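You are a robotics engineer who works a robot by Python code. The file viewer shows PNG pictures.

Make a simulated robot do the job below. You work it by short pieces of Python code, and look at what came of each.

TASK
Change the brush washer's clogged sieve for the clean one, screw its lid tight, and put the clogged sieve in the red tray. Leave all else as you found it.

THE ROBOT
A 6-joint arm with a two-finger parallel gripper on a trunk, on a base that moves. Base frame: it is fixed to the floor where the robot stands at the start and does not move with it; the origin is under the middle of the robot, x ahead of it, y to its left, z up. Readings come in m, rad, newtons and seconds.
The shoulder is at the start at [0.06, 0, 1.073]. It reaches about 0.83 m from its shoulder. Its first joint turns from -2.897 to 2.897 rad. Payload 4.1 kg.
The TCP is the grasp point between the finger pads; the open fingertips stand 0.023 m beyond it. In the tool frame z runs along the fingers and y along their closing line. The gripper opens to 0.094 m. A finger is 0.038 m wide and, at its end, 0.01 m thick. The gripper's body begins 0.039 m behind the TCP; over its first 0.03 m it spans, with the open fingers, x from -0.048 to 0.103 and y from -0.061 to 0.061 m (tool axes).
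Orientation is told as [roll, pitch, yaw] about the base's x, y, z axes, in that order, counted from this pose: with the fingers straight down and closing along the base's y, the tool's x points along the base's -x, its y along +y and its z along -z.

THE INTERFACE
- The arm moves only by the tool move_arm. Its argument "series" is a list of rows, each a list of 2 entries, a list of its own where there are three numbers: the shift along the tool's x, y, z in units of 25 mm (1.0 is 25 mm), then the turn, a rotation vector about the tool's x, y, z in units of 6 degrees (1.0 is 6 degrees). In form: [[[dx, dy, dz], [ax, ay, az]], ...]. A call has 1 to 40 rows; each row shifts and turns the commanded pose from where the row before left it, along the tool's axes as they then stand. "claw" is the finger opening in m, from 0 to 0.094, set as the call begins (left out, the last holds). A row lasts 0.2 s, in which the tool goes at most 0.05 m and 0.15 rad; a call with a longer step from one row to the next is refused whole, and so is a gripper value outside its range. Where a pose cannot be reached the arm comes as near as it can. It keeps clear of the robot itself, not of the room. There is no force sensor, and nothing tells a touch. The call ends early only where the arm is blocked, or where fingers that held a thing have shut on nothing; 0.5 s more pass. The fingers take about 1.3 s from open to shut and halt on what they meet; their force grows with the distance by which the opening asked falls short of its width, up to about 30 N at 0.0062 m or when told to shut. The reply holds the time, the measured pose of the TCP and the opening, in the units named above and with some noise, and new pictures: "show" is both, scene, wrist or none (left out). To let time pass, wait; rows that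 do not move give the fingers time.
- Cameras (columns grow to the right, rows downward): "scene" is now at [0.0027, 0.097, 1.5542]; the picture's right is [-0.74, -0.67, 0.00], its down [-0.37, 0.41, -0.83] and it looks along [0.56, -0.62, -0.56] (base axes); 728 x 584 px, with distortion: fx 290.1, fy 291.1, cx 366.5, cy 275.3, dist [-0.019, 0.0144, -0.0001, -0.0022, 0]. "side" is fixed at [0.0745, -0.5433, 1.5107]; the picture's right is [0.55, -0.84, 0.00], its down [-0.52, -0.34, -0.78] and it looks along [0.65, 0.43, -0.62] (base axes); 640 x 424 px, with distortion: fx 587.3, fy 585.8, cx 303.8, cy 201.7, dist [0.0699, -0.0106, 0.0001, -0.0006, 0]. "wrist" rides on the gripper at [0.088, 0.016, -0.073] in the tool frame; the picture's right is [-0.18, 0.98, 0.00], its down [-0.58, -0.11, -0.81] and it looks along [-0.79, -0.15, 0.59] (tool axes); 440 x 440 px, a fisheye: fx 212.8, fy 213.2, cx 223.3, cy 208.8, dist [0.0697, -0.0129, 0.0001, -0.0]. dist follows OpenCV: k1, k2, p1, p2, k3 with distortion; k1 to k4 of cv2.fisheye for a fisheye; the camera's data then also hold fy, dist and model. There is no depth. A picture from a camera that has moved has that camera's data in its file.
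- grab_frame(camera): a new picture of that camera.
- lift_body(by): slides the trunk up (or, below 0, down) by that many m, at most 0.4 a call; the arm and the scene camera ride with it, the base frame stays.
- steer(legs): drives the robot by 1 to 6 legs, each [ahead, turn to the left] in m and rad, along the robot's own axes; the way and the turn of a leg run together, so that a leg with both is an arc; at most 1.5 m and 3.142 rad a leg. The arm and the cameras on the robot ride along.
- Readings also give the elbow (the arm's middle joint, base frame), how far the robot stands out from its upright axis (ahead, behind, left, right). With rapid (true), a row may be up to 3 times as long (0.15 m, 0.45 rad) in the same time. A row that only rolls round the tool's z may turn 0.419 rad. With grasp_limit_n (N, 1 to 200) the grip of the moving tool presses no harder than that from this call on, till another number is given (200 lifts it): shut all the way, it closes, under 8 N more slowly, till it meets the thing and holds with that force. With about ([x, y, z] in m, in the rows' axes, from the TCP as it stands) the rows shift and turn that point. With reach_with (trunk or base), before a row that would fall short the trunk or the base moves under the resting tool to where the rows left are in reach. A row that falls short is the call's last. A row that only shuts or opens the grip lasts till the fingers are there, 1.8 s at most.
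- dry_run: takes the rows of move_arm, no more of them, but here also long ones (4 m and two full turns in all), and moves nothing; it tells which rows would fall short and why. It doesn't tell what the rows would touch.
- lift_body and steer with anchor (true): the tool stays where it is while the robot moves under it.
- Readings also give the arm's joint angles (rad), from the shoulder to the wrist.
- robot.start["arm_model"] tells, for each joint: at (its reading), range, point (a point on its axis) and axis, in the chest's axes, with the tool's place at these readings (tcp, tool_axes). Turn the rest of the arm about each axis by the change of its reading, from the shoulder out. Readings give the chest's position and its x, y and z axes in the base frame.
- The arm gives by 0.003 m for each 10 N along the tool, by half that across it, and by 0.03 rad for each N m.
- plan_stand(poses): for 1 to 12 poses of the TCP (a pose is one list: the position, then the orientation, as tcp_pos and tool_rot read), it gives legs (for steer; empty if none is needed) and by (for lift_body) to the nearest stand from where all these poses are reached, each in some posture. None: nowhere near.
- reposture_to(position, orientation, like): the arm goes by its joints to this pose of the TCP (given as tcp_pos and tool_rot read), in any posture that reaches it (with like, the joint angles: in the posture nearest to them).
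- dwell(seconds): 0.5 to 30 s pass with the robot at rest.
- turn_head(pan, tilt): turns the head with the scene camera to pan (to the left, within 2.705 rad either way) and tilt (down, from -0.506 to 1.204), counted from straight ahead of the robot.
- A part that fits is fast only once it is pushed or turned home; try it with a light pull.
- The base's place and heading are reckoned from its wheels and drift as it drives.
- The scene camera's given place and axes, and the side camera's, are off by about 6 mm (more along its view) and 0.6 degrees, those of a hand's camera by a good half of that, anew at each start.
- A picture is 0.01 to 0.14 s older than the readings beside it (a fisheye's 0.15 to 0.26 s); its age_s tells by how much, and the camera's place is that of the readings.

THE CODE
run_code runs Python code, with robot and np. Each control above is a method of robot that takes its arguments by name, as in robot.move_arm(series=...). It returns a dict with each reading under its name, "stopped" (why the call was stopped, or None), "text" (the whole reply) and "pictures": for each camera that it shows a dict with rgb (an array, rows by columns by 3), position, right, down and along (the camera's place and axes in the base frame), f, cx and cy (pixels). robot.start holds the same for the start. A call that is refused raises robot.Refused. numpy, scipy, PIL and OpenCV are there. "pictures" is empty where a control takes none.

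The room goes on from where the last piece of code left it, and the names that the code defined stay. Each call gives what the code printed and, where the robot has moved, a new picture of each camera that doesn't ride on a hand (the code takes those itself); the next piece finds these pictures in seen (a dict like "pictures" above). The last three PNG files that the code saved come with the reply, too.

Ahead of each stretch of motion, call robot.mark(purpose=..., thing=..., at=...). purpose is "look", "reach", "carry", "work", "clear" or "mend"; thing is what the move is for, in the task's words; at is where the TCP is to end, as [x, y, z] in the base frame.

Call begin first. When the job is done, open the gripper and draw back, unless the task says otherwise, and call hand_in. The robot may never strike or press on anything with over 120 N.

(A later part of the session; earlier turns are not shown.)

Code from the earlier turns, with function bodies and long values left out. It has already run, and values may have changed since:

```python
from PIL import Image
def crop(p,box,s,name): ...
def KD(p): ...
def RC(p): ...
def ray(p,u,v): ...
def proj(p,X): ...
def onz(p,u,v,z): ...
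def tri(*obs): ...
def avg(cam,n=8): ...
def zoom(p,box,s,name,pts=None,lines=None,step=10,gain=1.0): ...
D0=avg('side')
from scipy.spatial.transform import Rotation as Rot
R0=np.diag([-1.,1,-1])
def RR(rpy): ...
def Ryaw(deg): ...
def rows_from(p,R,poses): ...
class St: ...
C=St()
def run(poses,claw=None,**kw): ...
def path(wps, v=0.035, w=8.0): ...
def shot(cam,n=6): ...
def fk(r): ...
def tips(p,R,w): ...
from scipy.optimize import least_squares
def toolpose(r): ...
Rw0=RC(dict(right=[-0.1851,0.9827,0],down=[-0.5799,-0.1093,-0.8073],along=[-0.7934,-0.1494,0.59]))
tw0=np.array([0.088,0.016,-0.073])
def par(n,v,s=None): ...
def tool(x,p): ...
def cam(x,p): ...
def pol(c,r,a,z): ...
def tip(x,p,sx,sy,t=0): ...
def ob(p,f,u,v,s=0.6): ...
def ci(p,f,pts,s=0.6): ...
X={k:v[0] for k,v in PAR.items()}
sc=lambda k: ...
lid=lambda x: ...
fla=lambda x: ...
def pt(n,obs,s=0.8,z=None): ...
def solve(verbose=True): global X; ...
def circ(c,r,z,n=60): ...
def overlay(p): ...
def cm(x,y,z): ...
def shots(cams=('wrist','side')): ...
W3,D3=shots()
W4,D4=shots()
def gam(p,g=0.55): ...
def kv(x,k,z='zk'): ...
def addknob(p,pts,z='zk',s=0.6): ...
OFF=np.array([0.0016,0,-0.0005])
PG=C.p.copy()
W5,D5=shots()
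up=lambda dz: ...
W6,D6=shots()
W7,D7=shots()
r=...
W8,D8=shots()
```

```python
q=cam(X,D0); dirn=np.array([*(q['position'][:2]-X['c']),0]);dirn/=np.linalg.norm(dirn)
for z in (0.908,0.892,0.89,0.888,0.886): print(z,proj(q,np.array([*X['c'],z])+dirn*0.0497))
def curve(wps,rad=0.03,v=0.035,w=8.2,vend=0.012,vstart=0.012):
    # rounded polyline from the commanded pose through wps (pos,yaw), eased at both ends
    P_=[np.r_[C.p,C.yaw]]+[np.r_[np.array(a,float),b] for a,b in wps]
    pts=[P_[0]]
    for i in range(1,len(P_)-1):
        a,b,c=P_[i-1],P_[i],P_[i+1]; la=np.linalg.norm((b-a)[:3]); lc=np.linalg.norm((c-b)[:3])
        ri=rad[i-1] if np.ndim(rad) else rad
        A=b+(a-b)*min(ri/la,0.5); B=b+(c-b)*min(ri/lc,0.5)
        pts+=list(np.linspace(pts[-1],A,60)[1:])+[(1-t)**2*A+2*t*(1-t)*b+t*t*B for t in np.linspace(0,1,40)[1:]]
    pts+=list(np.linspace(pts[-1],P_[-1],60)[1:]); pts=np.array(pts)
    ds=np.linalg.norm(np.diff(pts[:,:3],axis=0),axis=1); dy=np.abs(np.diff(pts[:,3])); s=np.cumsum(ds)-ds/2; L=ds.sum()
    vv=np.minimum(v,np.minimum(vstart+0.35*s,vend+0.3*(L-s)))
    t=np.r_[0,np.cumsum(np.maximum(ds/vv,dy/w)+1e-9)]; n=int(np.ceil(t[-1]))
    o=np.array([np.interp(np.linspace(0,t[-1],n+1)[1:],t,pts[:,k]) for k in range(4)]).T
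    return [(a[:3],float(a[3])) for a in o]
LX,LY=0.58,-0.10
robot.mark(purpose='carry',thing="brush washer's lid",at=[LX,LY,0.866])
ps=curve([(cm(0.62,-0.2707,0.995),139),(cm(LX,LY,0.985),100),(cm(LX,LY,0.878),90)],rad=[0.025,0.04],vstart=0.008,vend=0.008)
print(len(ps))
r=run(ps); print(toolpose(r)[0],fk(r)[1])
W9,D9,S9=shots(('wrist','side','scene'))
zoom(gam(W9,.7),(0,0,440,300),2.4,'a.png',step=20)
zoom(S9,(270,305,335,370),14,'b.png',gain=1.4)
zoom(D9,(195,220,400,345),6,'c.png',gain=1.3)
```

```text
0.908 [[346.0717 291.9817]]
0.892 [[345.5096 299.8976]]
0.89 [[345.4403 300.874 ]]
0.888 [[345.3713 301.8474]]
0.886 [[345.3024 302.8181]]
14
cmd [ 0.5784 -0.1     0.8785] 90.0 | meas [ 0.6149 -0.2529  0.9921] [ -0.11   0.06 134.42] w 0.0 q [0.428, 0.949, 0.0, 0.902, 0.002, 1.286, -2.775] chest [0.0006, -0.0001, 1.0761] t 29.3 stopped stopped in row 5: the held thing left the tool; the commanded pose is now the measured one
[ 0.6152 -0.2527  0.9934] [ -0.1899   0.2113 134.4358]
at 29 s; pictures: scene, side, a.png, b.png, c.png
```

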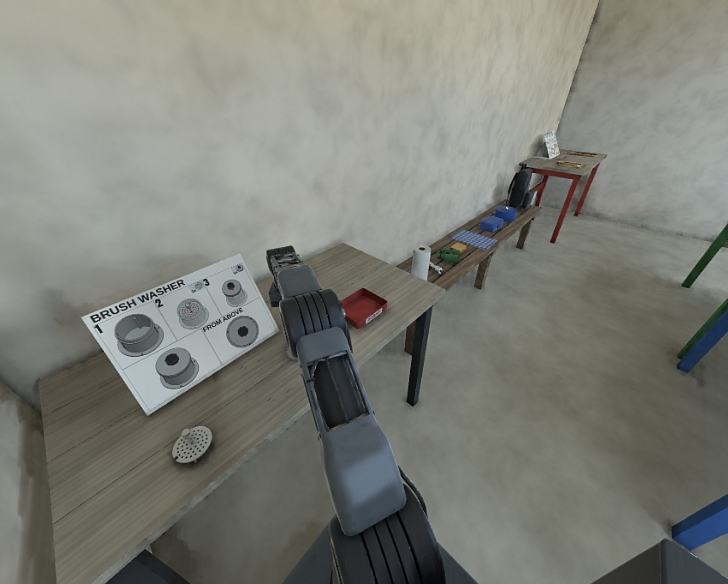

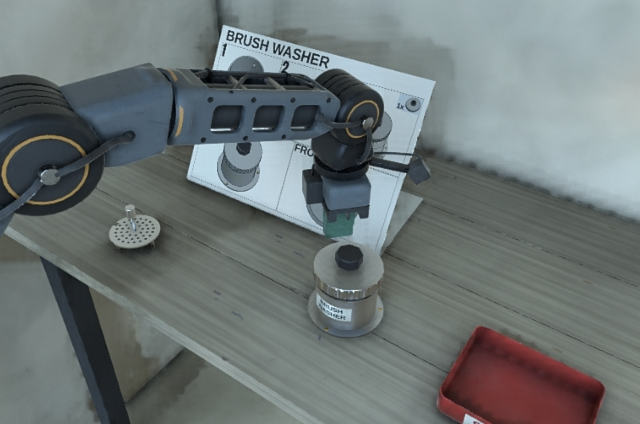

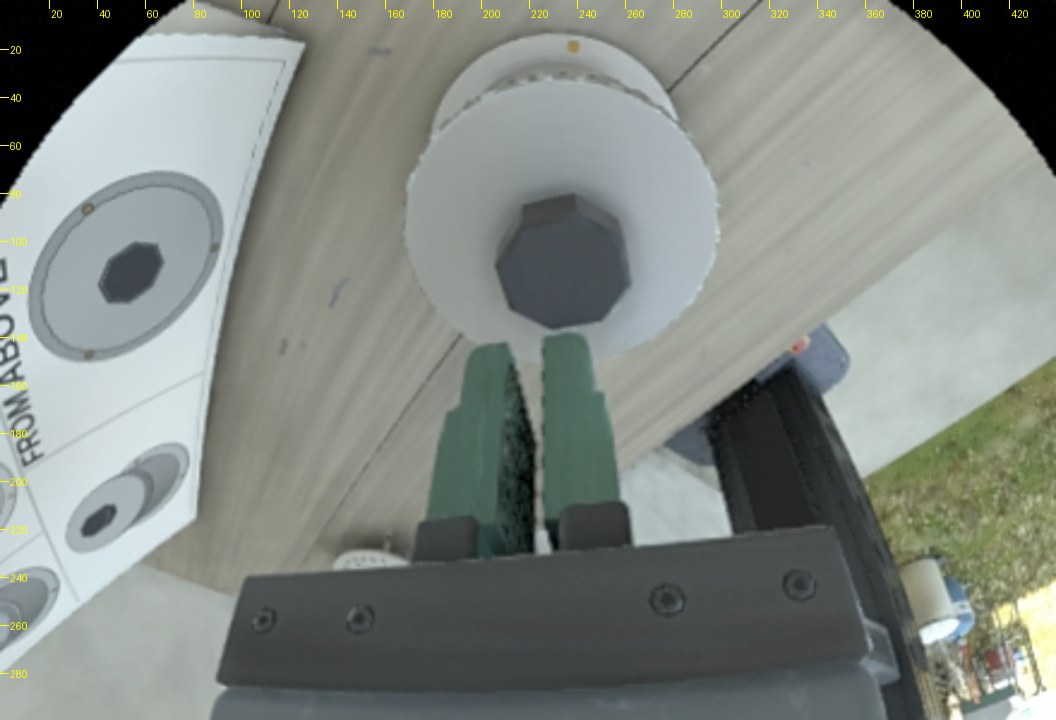

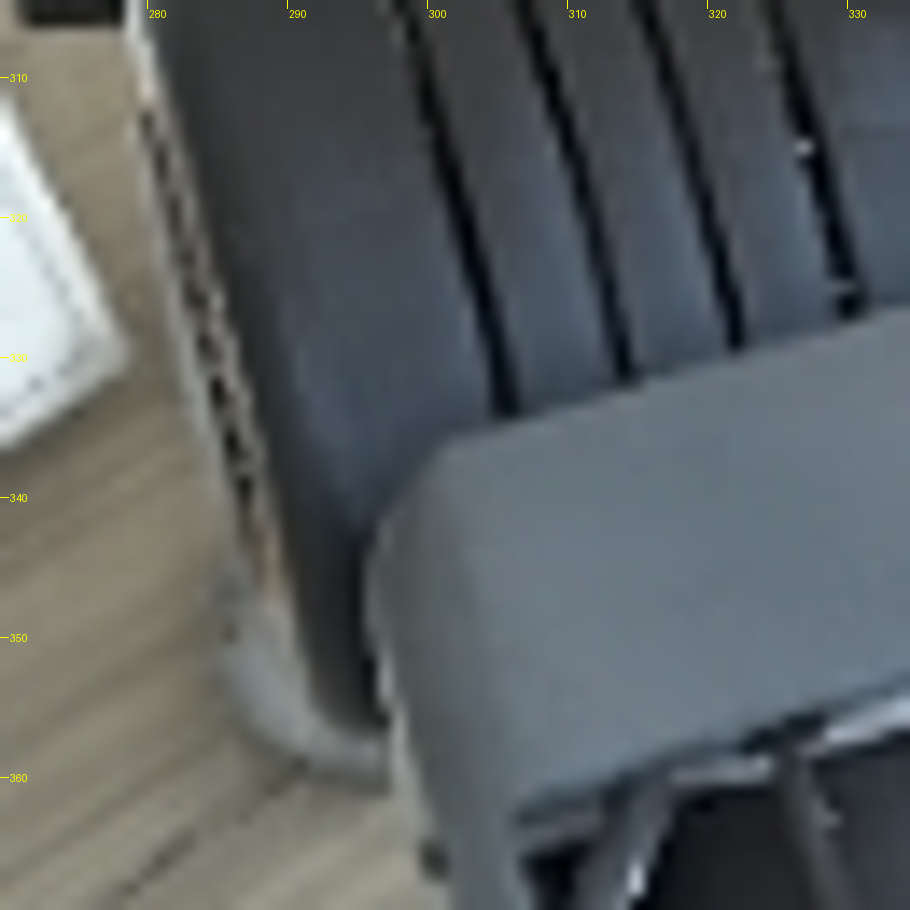

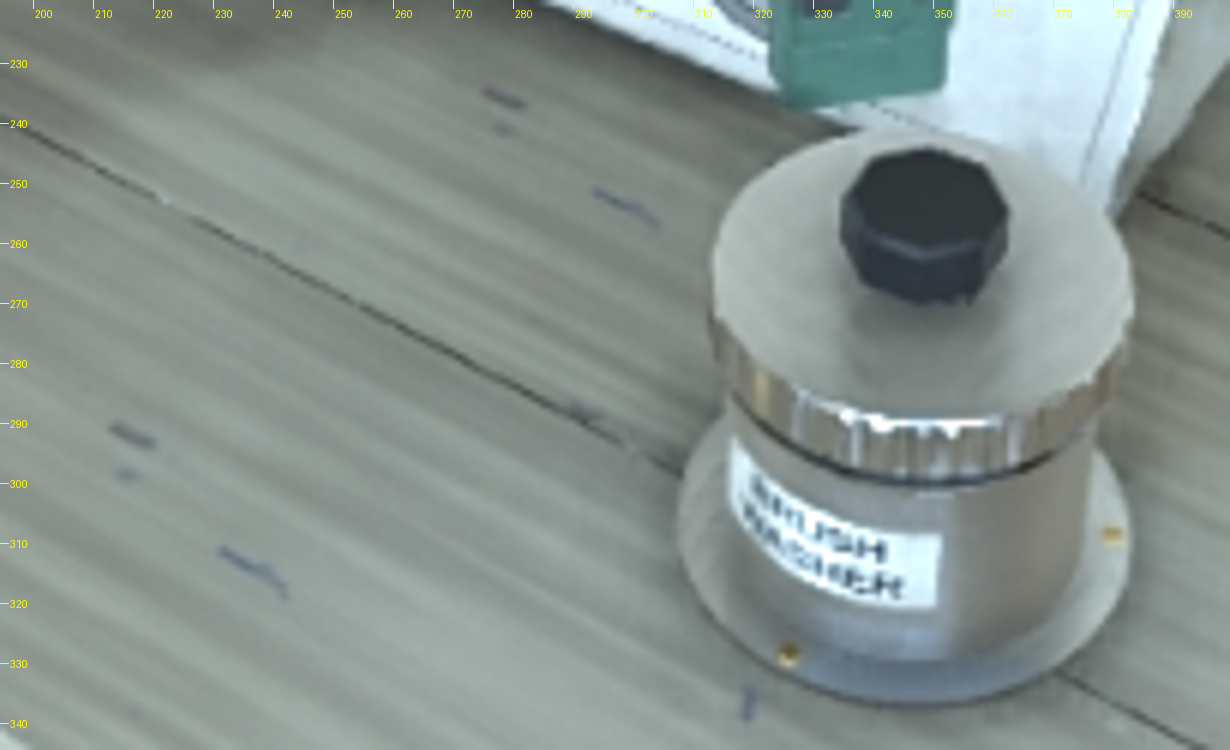

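```python
print(r['text'])
zoom(gam(W9,.7),(155,5,315,160),6.5,'a.png',lines=overlay(W9))
zoom(D9,(295,230,400,345),9,'b.png',gain=1.3,lines=overlay(D9)[:2])
a=np.hstack([D[ 'rgb'][235:320,305:395] for D in (D0,D7,D8,D9)])
Image.fromarray(np.clip(a*1.4,0,255).astype(np.uint8)).resize((360*5,85*5),Image.BICUBIC).save('c.png')
```

```text
t: 29.3
tcp_pos: [0.6149, -0.2529, 0.9921]
tool_rot: [-0.002, 0.001, 2.346]
gripper_width: 0.0
joint angles: [0.428, 0.949, 0.0, 0.902, 0.002, 1.286, -2.775]
elbow: [0.3108, -0.1122, 1.2252]
joints allow a turn about the tool's z of: [5.76, -0.175]
trunk travel left (down, up): [-0.503, 0.087]
robot x, y, heading: [-0.001, 0.0021, 0.002]
stands out: [0.687, 0.255, 0.268, 0.355]
chest position: [0.0006, -0.0001, 1.0761]
chest axes: [[1.0, 0.0001, -0.0001], [-0.0001, 1.0, 0.0003], [0.0001, -0.0003, 1.0]]
head pan, tilt: [-0.834, 0.592]
stopped in row 5: the held thing left the tool; the commanded pose is now the measured one
at 29 s; pictures: a.png, b.png, c.png
```

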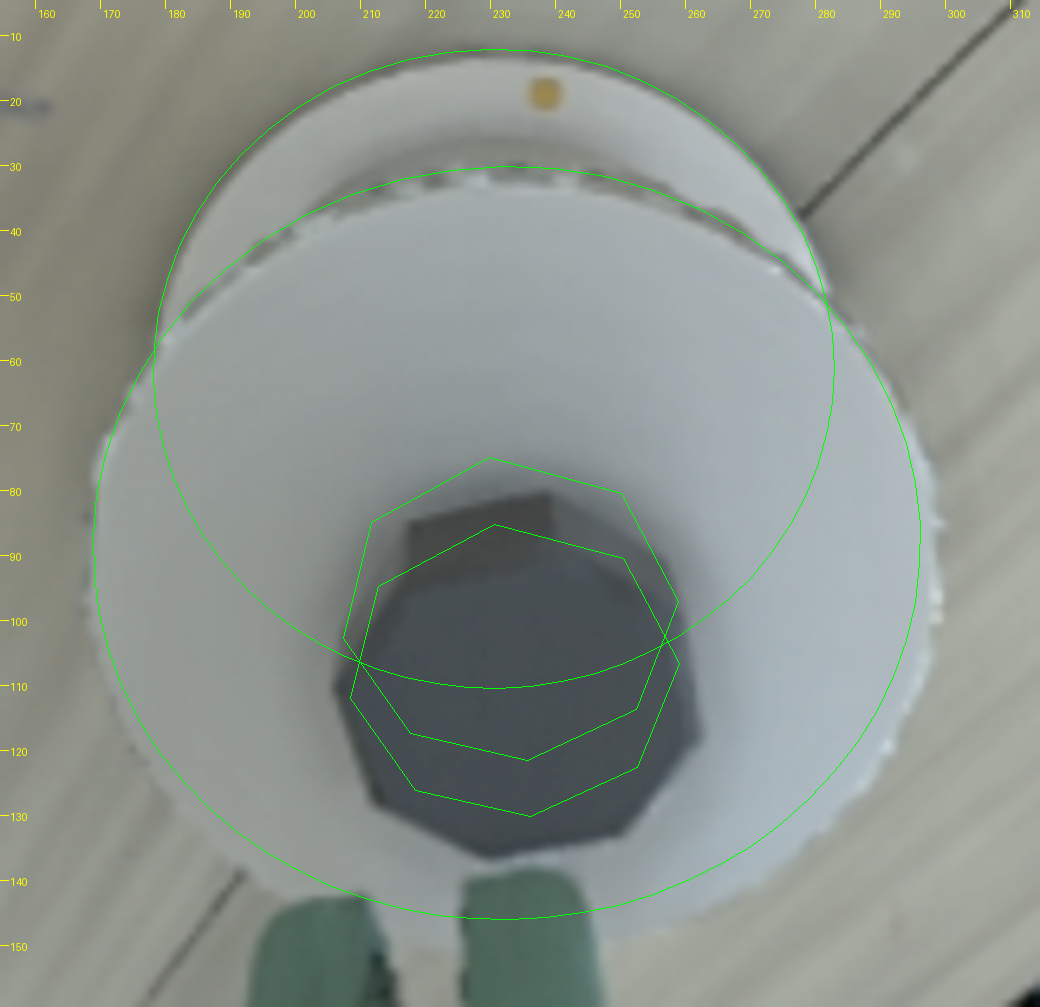

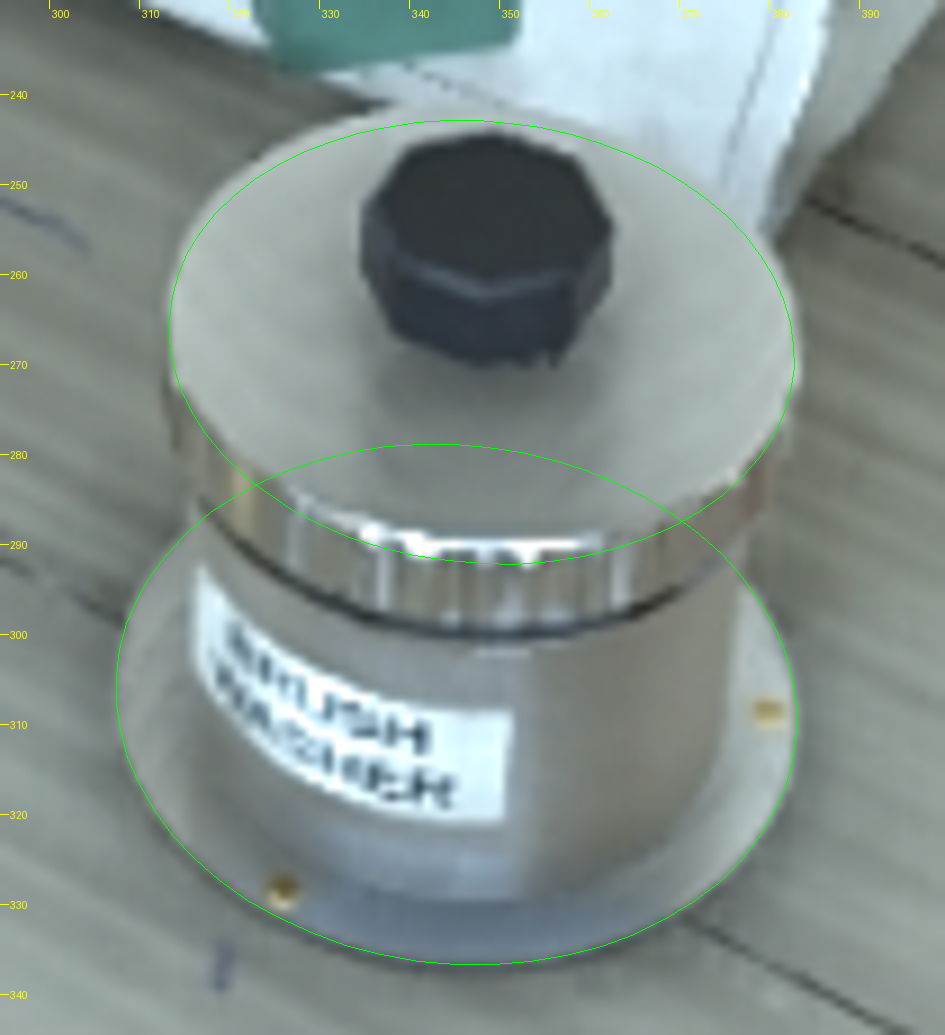

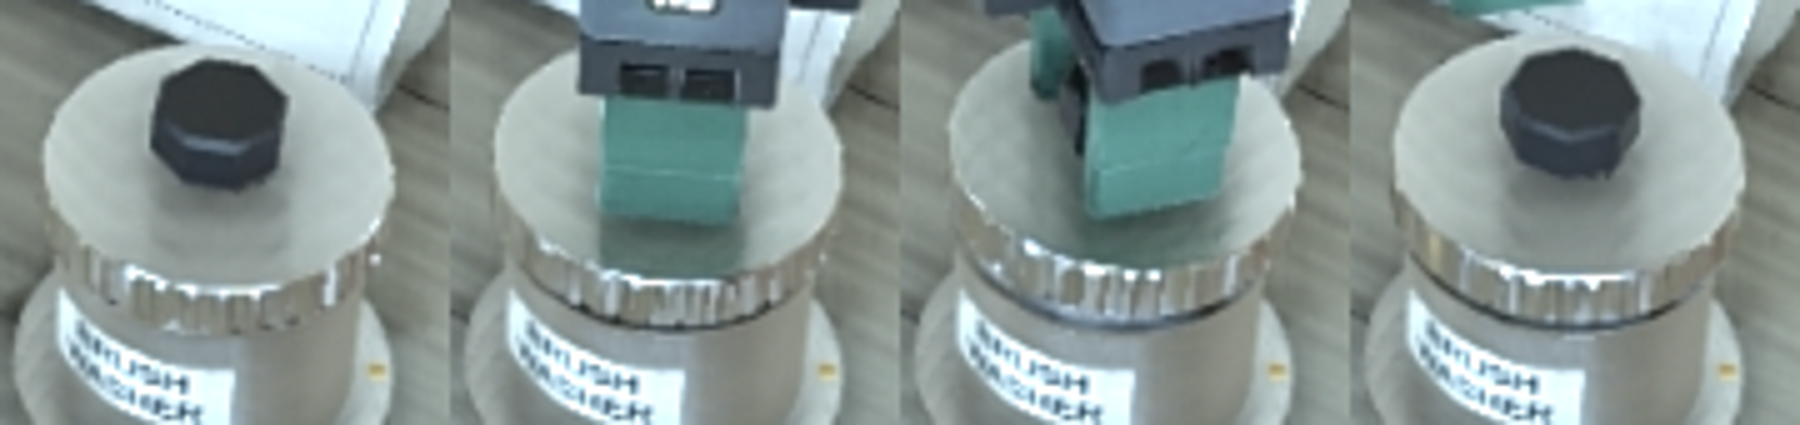

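```python
def screwpx(p):
    a=p['rgb'].astype(float); m=(a[...,0]-a[...,2]); out={}
    q=cam(X,p)
    for k in (0,120,-120):
        uv=proj(q,sc(k)(X))[0]; u,v=np.round(uv).astype(int)
        if not(8<u<430 and 8<v<430): continue
        w=m[v-8:v+9,u-8:u+9]
        if w.max()<35: continue
        w=np.clip(w-w.max()*.5,0,None); yy,xx=np.mgrid[v-8:v+9,u-8:u+9]
        out[k]=(np.array([(w*xx).sum(),(w*yy).sum()])/w.sum(),uv)
    return out
for n,p in dict(W3=W3,W4=W4,W5=W5,W6=W6,W7=W7,W8=W8,W9=W9).items():
    Rt=RC(p)@Rw0.T
    print(n,{k:(a.round(1),(a-b).round(1)) for k,(a,b) in screwpx(p).items()},'pic tool',p['position']-Rt@tw0,np.degrees(Rot.from_matrix(Rt@R0).as_euler('xyz')).round(2),p['age_s'])
a=np.hstack([gam(W,.7)['rgb'][10:240,120:320] for W in (W6,W7,W8)])
Image.fromarray(a).resize((1800,690),Image.BICUBIC).save('c.png')
```

```text
W3 {0: (array([176.4,  67.3]), array([0.2, 0.5])), -120: (array([280.5,  86.5]), array([0.2, 0. ]))} pic tool [ 0.6202 -0.2708  0.9322] [  -0.01   -0.15 -160.83] 0.235
W4 {0: (array([176.5,  67.6]), array([-0.2,  0.6])), -120: (array([281.3,  87. ]), array([0.3, 0.1]))} pic tool [ 0.6193 -0.2692  0.9314] [  -0.08   -0.12 -160.72] 0.222
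W5 {0: (array([264.9,  58.9]), array([-2.3, -2. ]))} pic tool [ 0.6206 -0.2701  0.9329] [  0.05  -0.   -71.08] 0.246
W6 {-120: (array([236.9,  45.2]), array([-0.1, -0.1]))} pic tool [ 0.6193 -0.2703  0.9335] [  0.1    0.14 139.01] 0.233
W7 {0: (array([271.1,  64.3]), array([-1. , -1.4])), 120: (array([168.4,  86. ]), array([-0.8,  1.6]))} pic tool [ 0.6213 -0.2711  0.9348] [ -0.1    0.17 -62.71] 0.225
W8 {-120: (array([233.4,  44.6]), array([-3.2,  0.8]))} pic tool [ 0.6188 -0.2713  0.9404] [ -0.1    0.08 139.07] 0.228
W9 {-120: (array([238.4,  19. ]), array([1.1, 1.6]))} pic tool [ 0.6138 -0.2524  0.9909] [ -0.03   0.18 134.41] 0.226
at 29 s; pictures: c.png
```

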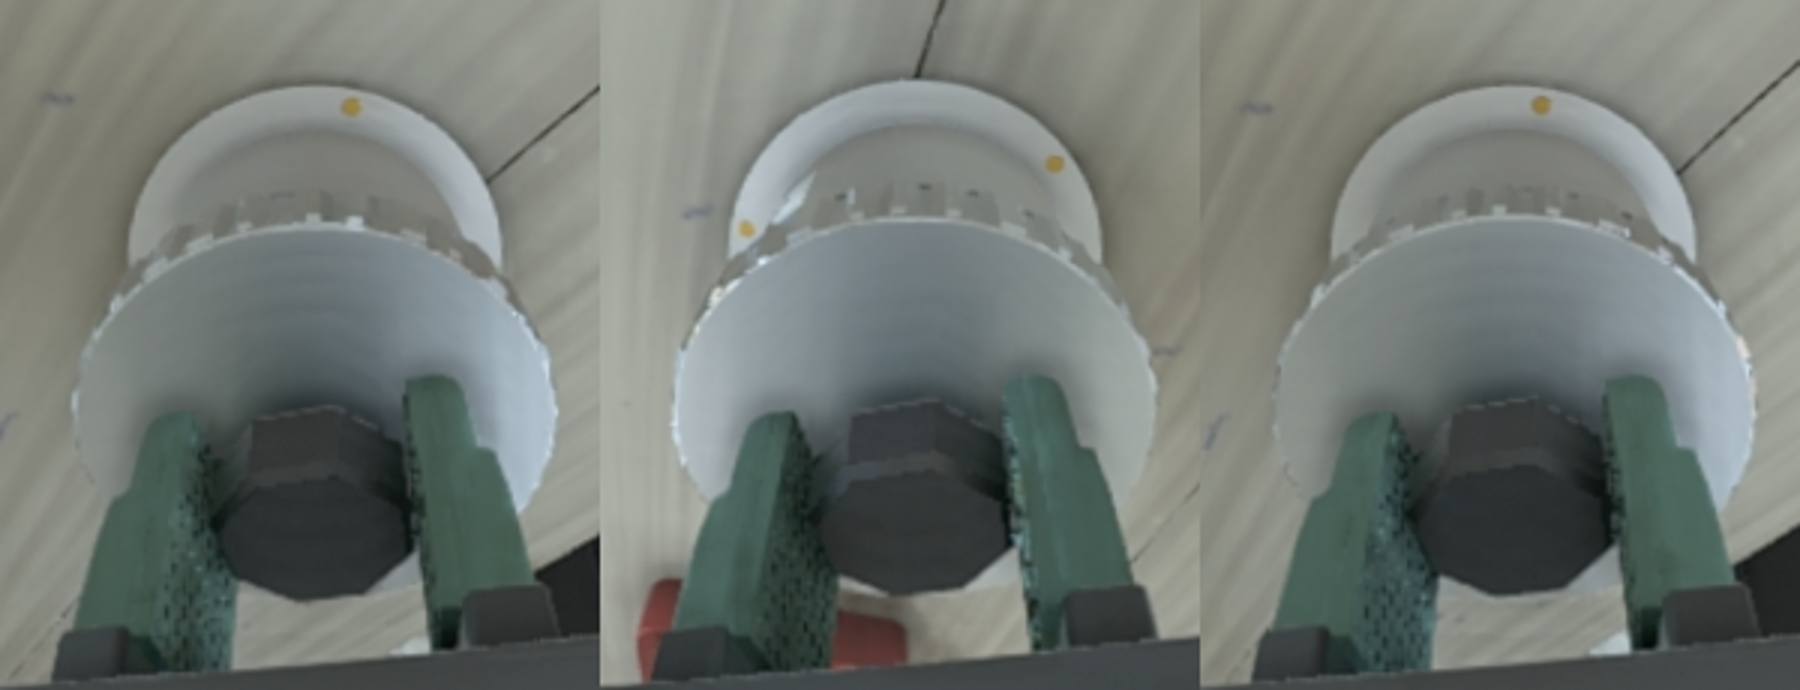

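```python
q=cam(X,W9); pts=np.array([onz(q,u,v,X['zk2'][0]+0.0047) for u,v in [(205.7,110),(212,128.5),(230,137),(250.5,133),(262.7,118)]])
f=lambda a:np.concatenate([pol(a[:2],0.0195,a[2]+np.radians(45*k),0)[:2]-pts[k,:2] for k in range(5)])
s=least_squares(f,[0.62,-0.27,1]); print(s.x,np.degrees(s.x[2])%45,s.fun)
tp,tR=toolpose(C.r); C.p=tp-OFF; C.yaw=134.42; C.R=RR(np.radians([-0.05,0.15,134.42]))
Y=4+((np.degrees(s.x[2])-27.1+22.5)%45-22.5); print(Y)
def hold(ps,n=1): return ps+[ps[-1]]*n
robot.mark(purpose='mend',thing="brush washer's lid",at=[0.62,-0.2707,0.938])
ps=curve([(cm(0.62,-0.2707,0.970),Y+15),(cm(0.62,-0.2707,0.942),Y)],rad=0.012,vend=0.005)
print(len(ps))
r=run(hold(ps,2),claw=0.06); print(toolpose(r)[0],fk(r)[1])
W10,D10=shots()
from scipy.ndimage import map_coordinates, gaussian_filter
def edges(p,uv,nrm,rng=4,sign=0):
    g=gaussian_filter(p['rgb'].astype(float).mean(2),0.6); ts=np.arange(-rng,rng+.01,0.1); out=[]
    for a,n in zip(uv,nrm):
        P_=a+ts[:,None]*n; d=np.gradient(map_coordinates(g,[P_[:,1],P_[:,0]],order=3),ts)
        d=np.abs(d) if sign==0 else d*sign; k=d.argmax(); out.append([*P_[k],d[k]])
    return np.array(out)
def circ_edges(p,c,rr,z,angs,rng=4,sign=0,q=None):
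    q=q or cam(X,p); uv=proj(q,[pol(c,rr,a,z) for a in angs]); t=proj(q,[pol(c,rr,a+.01,z) for a in angs])-uv
    n=np.c_[t[:,1],-t[:,0]]; n/=np.linalg.norm(n,axis=1)[:,None]; o=proj(q,[pol(c,rr*1.02,a,z) for a in angs])-uv; n*=np.sign((n*o).sum(1))[:,None]
    return edges(p,uv,n,rng,sign)
def fitcirc(q,E,z,c0,r0,fixr=False):
    Q=np.array([onz(q,u,v,z)[:2] for u,v in E[:,:2]])
    s=least_squares(lambda a:np.linalg.norm(Q-a[:2],axis=1)-(r0 if fixr else a[2]),[*c0,r0],loss='soft_l1',f_scale=0.0003)
    return s.x,np.std(s.fun)
def flangefit(p):
    q=cam(X,p); a0=np.arctan2(*(q['position'][:2]-X['c'])[::-1]); c,rr,z=fla(X)
    E=circ_edges(p,c,rr,z,a0+np.radians(np.linspace(-70,70,29)),sign=-1)
    x,sd=fitcirc(q,E,z,c,rr); x2,sd2=fitcirc(q,E,z,c,rr,True)
    return x,x2[:2]-tool(X,p)[0][:2],round(sd2,5)
for p in (W3,W4,W5,W6,W7,W8,W10): print(flangefit(p))
print(screwpx(W10))
zoom(gam(W10,.7),(130,20,310,240),4.5,'b.png',lines=overlay(W10)[1:2])
```

```text
[ 0.6179 -0.269   0.4592] 26.311409155382396 [-0.0006  0.0001 -0.0002 -0.0005  0.     -0.0003  0.0005  0.0002  0.0004
  0.0004]
3.2114091553823947
18
cmd [ 0.6184 -0.2707  0.9425] 3.21 | meas [ 0.6198 -0.272   0.9394] [ 0.17 -0.06  2.98] w 0.0592 q [0.452, 1.073, 0.0, 0.831, 0.002, 1.237, -0.504] chest [0.0006, 0.0002, 1.0761] t 33.4 stopped None
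[ 0.6202 -0.2711  0.9407] [ 0.0701 -0.0799  2.937 ]
(array([ 0.6196, -0.271 ,  0.0575]), array([-0.0005, -0.    ]), np.float64(8e-05))
(array([ 0.6193, -0.2709,  0.0578]), array([-0.0005, -0.0003]), np.float64(0.00011))
(array([ 0.6198, -0.2709,  0.0575]), array([ 0.0001, -0.0004]), np.float64(0.0001))
(array([ 0.6192, -0.2702,  0.0579]), array([-0.0006,  0.0003]), np.float64(0.00014))
(array([ 0.6198, -0.271 ,  0.0578]), array([-0.0001,  0.0004]), np.float64(0.00012))
(array([ 0.6186, -0.2686,  0.0584]), array([-0.0008,  0.0017]), np.float64(0.00024))
(array([ 0.621 , -0.2699,  0.0579]), array([0.0003, 0.0013]), np.float64(0.00019))
{120: (array([219.6083,  42.2898]), array([218.9182,  42.0363]))}
at 33 s; pictures: scene, side, b.png
```

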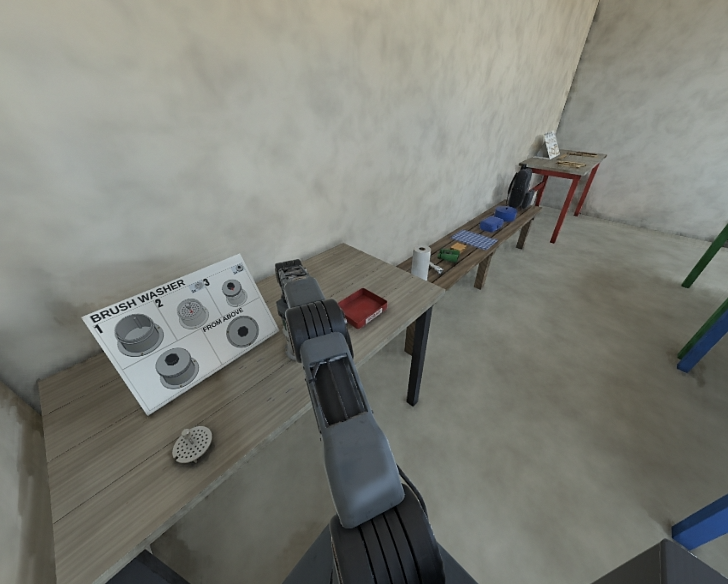

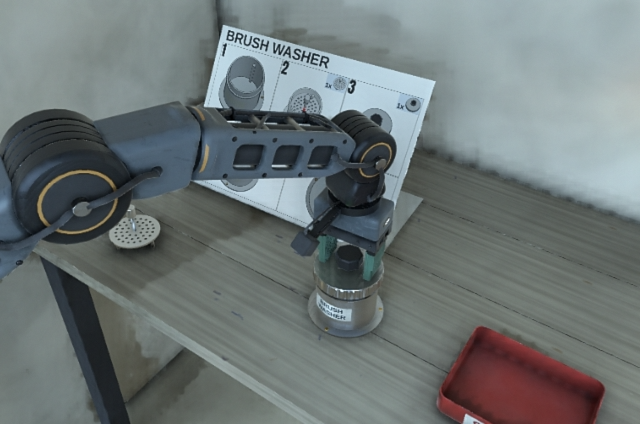

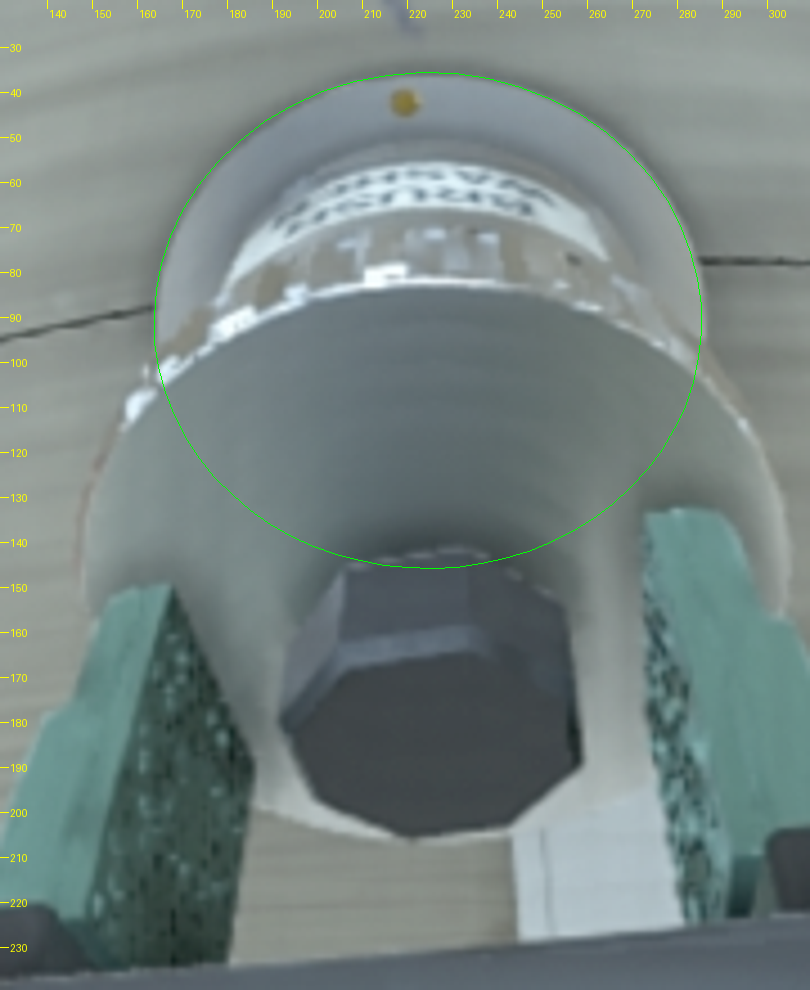

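```python
OFF=np.array([0.0012,-0.0012,-0.0017]); cx,cy=0.6199,-0.2706
r=run([(cm(cx,cy,0.9382),Y)]*2)
r=run([(C.p,Y)],claw=0.0); print(toolpose(r)[0],fk(r)[1])
W11,D11=shots(); print(flangefit(W11))
robot.mark(purpose='work',thing="brush washer's lid",at=[cx,cy,0.945])
r=run(path([(cm(cx,cy,0.9395),Y+24),(cm(cx,cy,0.945),Y+64)],w=8)); print(toolpose(r)[0],fk(r)[1])
W12,D12=shots(); print(flangefit(W12))
def strip(ps,box,s,name,g=0.75):
    a=np.hstack([gam(p,g)['rgb'][box[1]:box[3],box[0]:box[2]] for p in ps]); Image.fromarray(a).resize((int(a.shape[1]*s),int(a.shape[0]*s)),Image.BICUBIC).save(name)
strip((W11,W12),(120,10,320,240),4,'b.png');strip((D11,D12),(300,225,400,325),8,'c.png')
```

```text
cmd [ 0.6187 -0.2694  0.9399] 3.21 | meas [ 0.6194 -0.2702  0.9373] [ 0.17 -0.06  2.98] w 0.0592 q [0.45, 1.073, 0.0, 0.838, 0.002, 1.23, -0.503] chest [0.0006, 0.0002, 1.0761] t 33.9 stopped None
cmd [ 0.6187 -0.2694  0.9399] 3.21 | meas [ 0.6195 -0.2707  0.9374] [ 0.06 -0.06  2.98] w 0.0387 q [0.45, 1.073, 0.0, 0.834, 0.002, 1.23, -0.503] chest [0.0005, 0.0002, 1.0761] t 35.6 stopped None
[ 0.621  -0.2702  0.9397] [-0.0404 -0.2806  2.9939]
(array([ 0.6222, -0.2703,  0.0582]), array([0.0004, 0.0001]), np.float64(0.00021))
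cmd [ 0.6187 -0.2694  0.9467] 67.21 | meas [ 0.6202 -0.2687  0.9432] [ 0.06 -0.17 67.27] w 0.0385 q [0.45, 1.065, 0.0, 0.836, 0.003, 1.241, -1.625] chest [0.0006, 0.0001, 1.0761] t 37.6 stopped None
[ 0.62   -0.2695  0.944 ] [ 0.0128 -0.1551 67.262 ]
(array([ 0.6201, -0.2694,  0.0577]), array([ 0., -0.]), np.float64(0.0001))
at 38 s; pictures: scene, side, b.png, c.png
```

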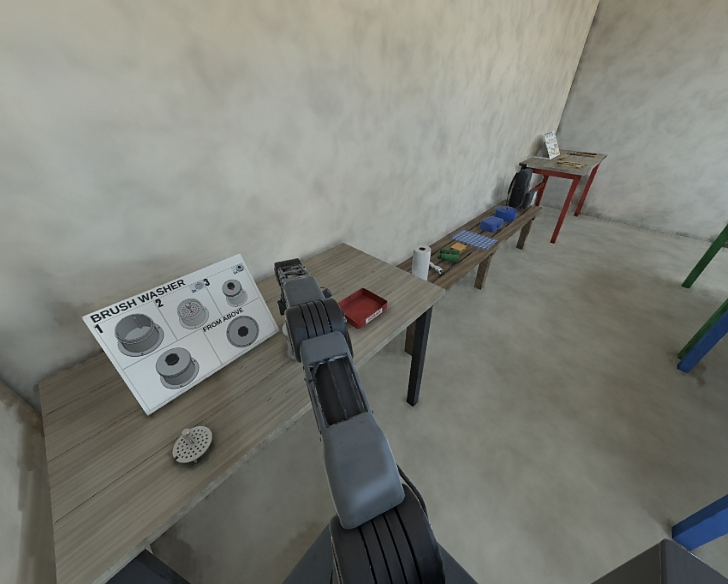

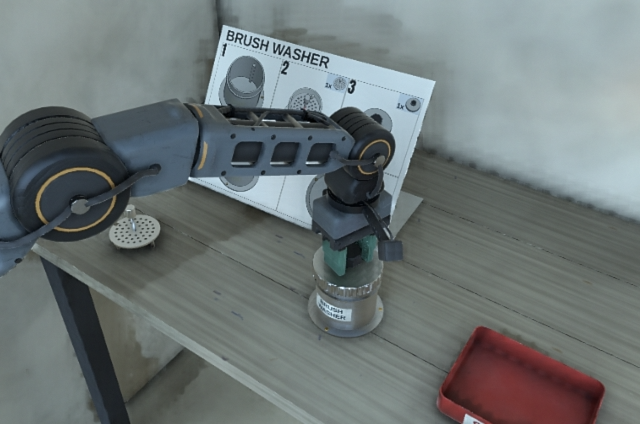

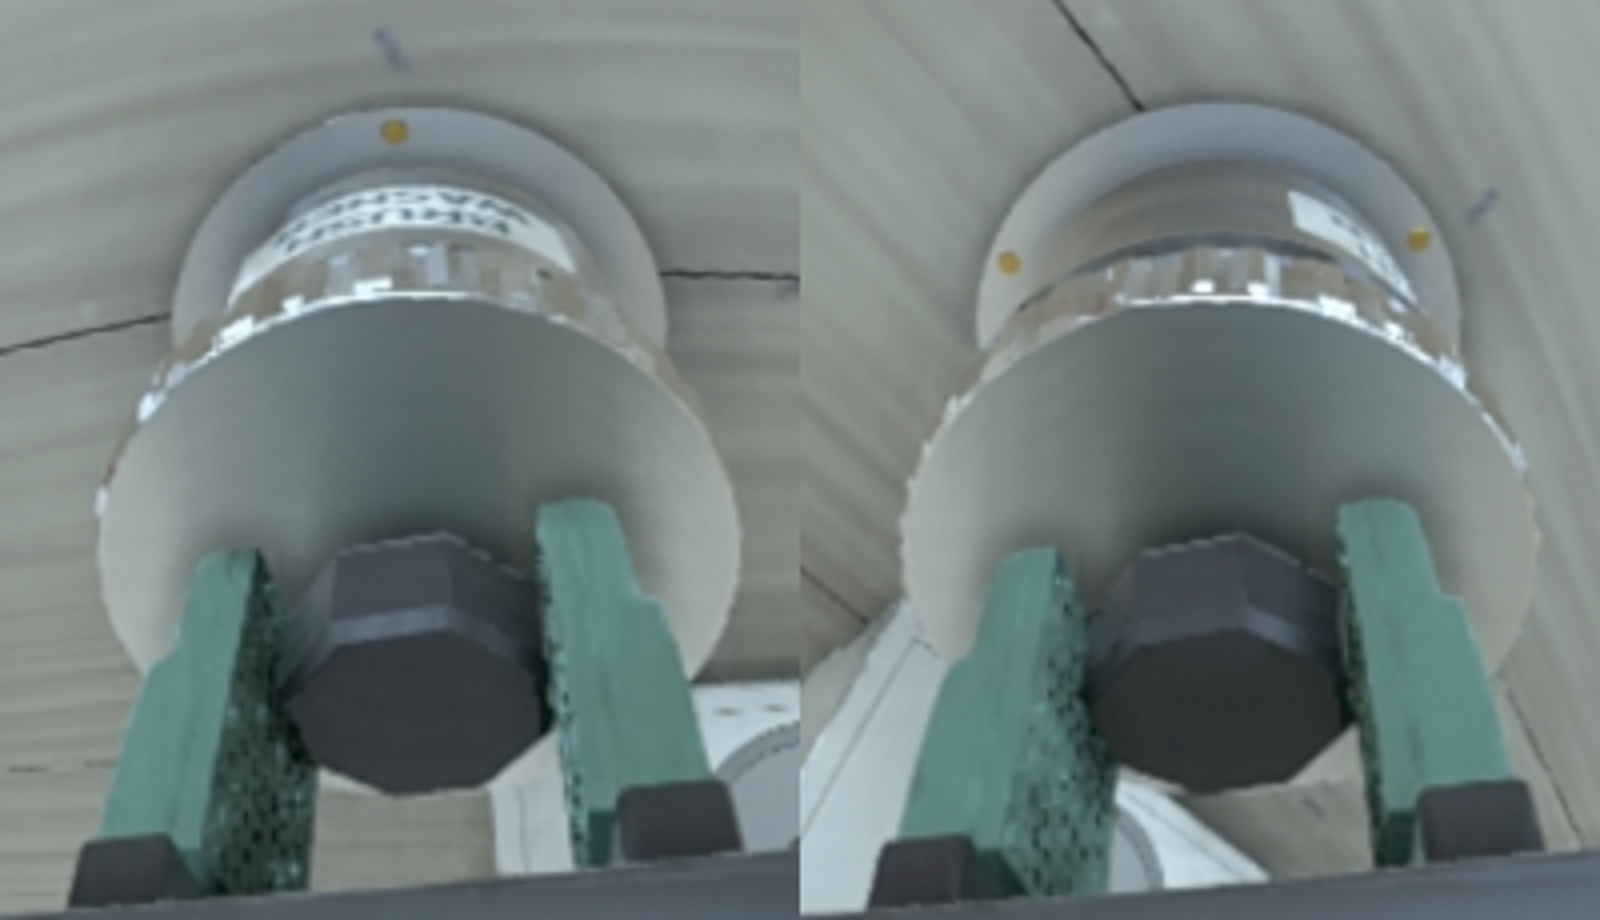

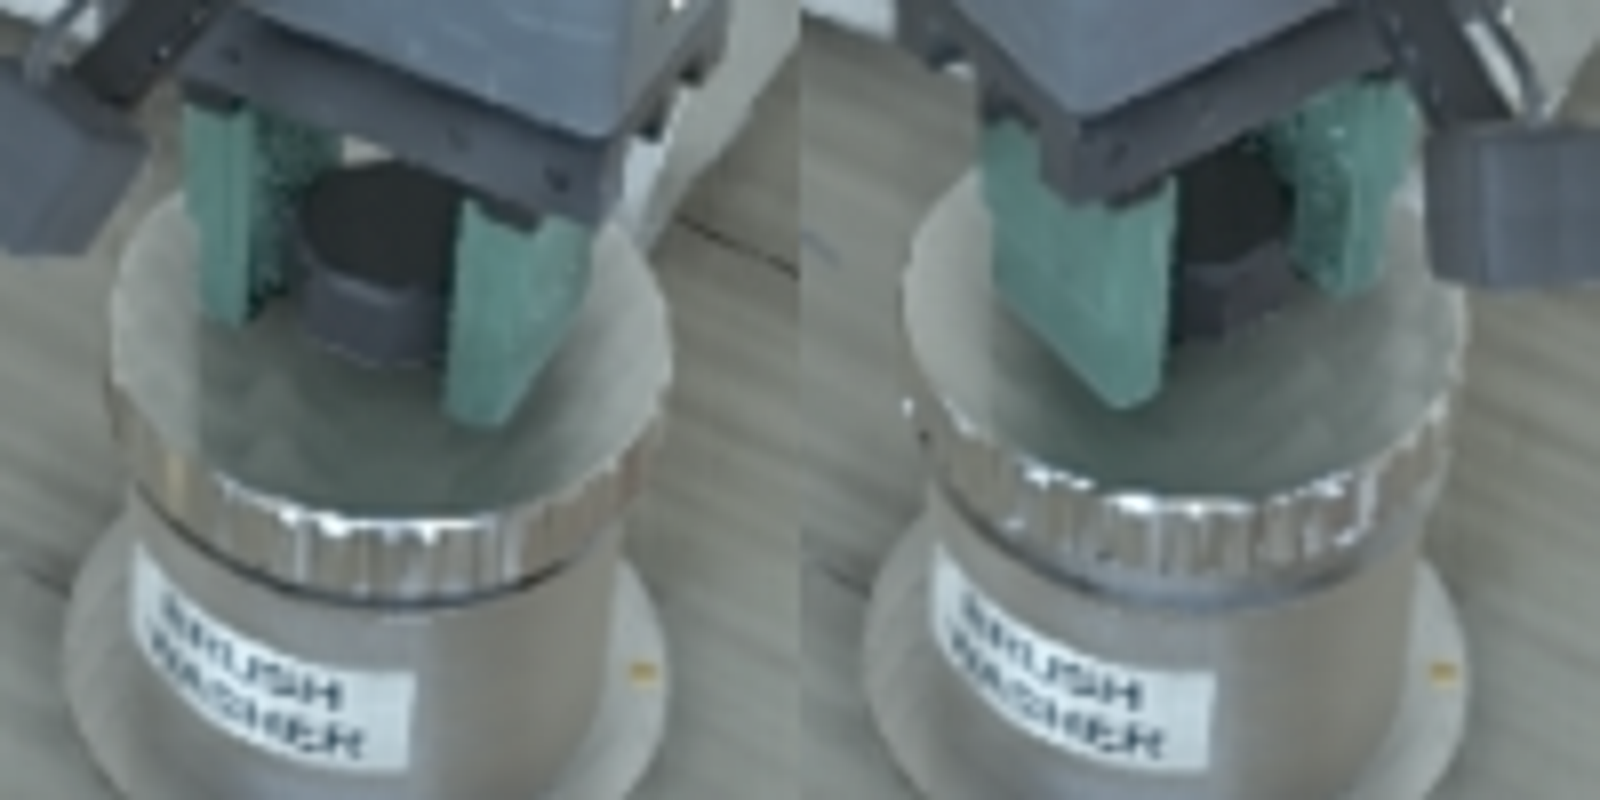

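```python
robot.mark(purpose='work',thing="brush washer's lid",at=[cx,cy,0.958])
r=run(path([(cm(cx,cy,0.951),Y+88)],w=6)); print(toolpose(r)[0],fk(r)[1])
W13,D13=shots(); print(flangefit(W13))
strip((W12,W13),(120,10,320,240),4,'b.png');strip((D12,D13),(300,225,400,325),8,'c.png')
```

```text
cmd [ 0.6187 -0.2694  0.9527] 91.21 | meas [ 0.6188 -0.2693  0.9497] [ 0.   -0.23 91.39] w 0.0385 q [0.449, 1.056, 0.0, 0.831, 0.002, 1.255, -2.046] chest [0.0006, 0.0001, 1.0761] t 39.0 stopped None
[ 0.6201 -0.2691  0.9512] [-0.0271 -0.099  91.4609]
(array([ 0.6197, -0.2688,  0.0579]), array([-0.0005, -0.0002]), np.float64(0.00017))
at 39 s; pictures: scene, side, b.png, c.png
```

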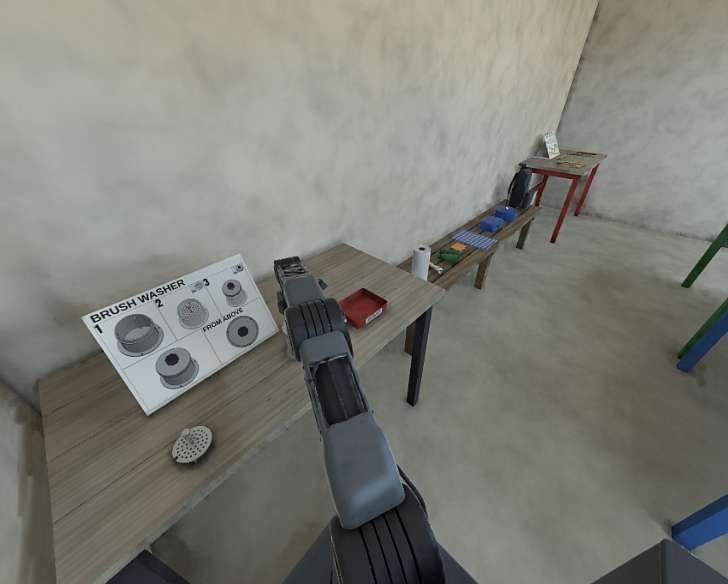

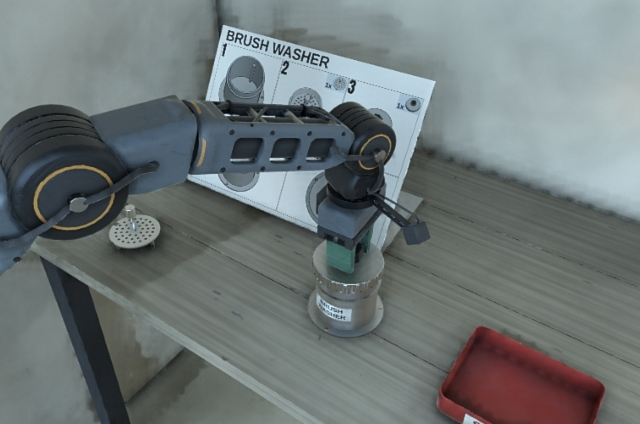

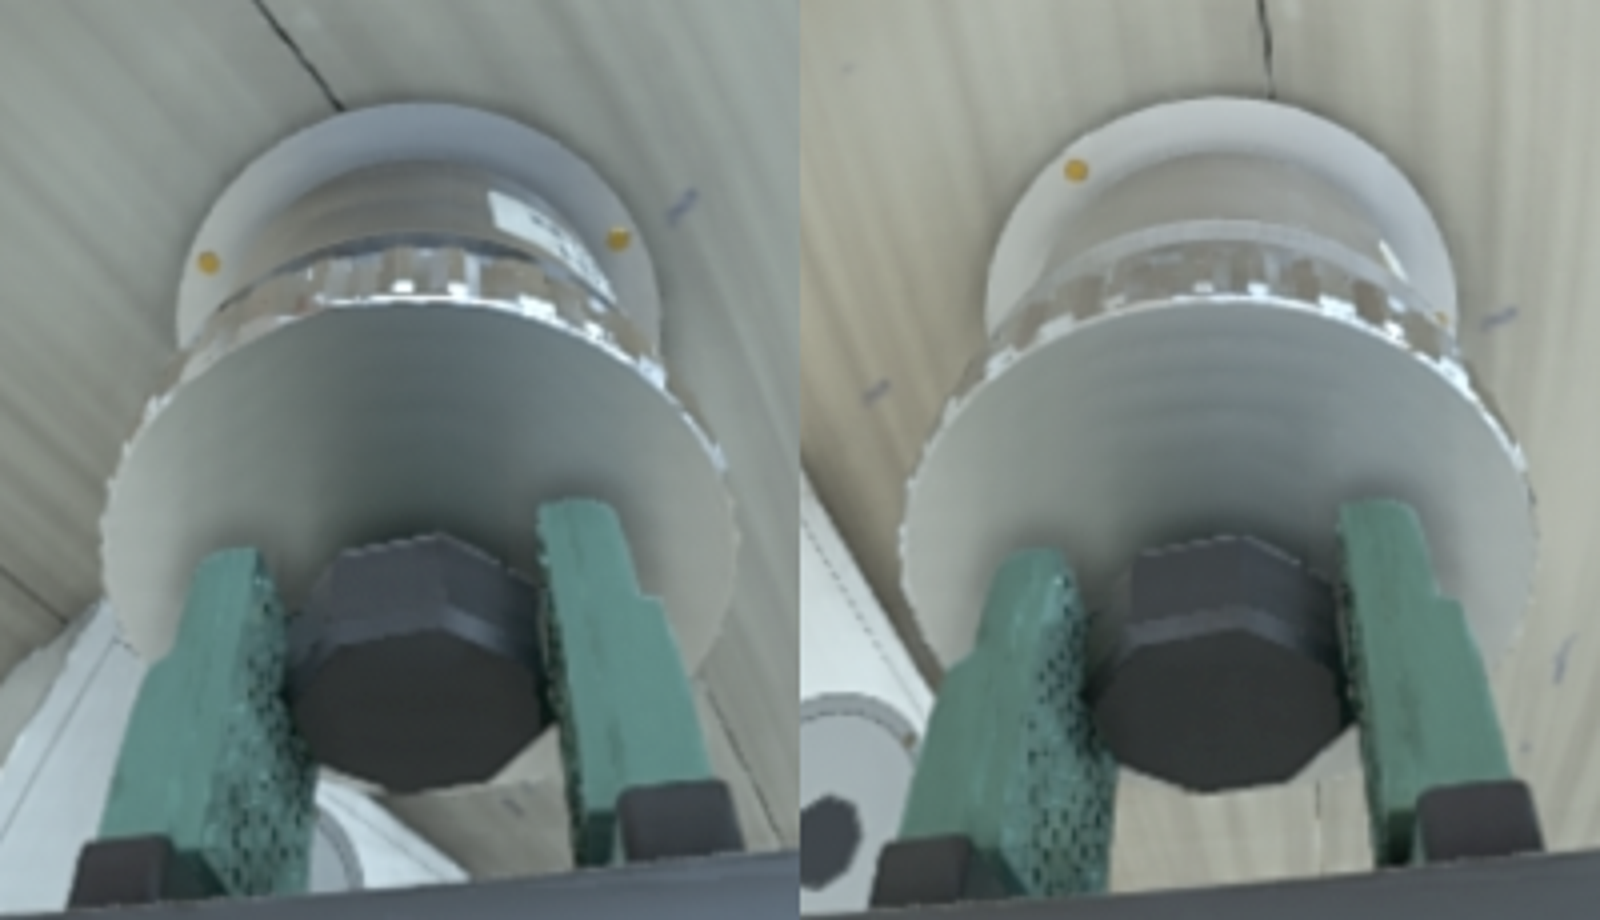

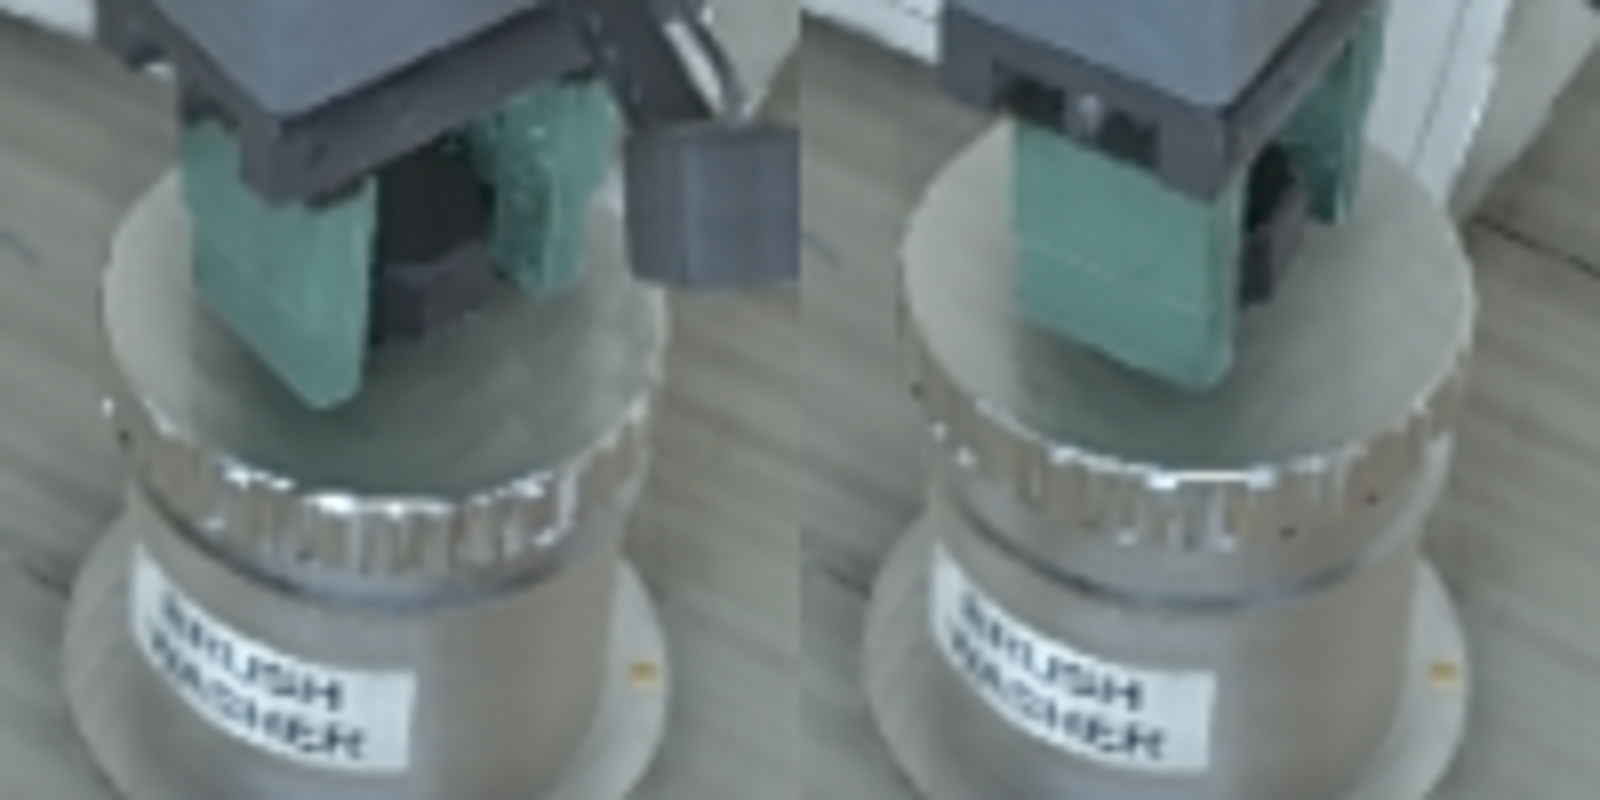

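```python
robot.mark(purpose='carry',thing="brush washer's lid",at=[LX,LY,0.865])
YL=95
ps=curve([(cm(cx,cy,0.992),YL),(cm(LX,LY,0.975),YL),(cm(LX,LY,0.8645),YL)],rad=[0.02,0.045],vstart=0.004,vend=0.003)
print(len(ps))
r=run(hold(ps)); print(toolpose(r)[0],fk(r)[1])
W14,D14,S14=shots(('wrist','side','scene'))
zoom(gam(W14,.7),(0,0,440,300),2.4,'a.png',step=20)
zoom(S14,(270,305,335,370),14,'b.png',gain=1.4)
zoom(D14,(195,220,400,345),6,'c.png',gain=1.3)
```

```text
18
cmd [ 0.5788 -0.0988  0.8662] 95.0 | meas [ 0.5801 -0.0986  0.8643] [ 0.06  0.   95.  ] w 0.0385 q [0.188, 0.867, 0.0, 1.471, 0.002, 0.803, -1.847] chest [0.0006, 0.0002, 1.0761] t 42.8 stopped None
[ 0.5805 -0.0984  0.866 ] [-0.0556 -0.0638 94.9716]
at 43 s; pictures: scene, side, a.png, b.png, c.png
```

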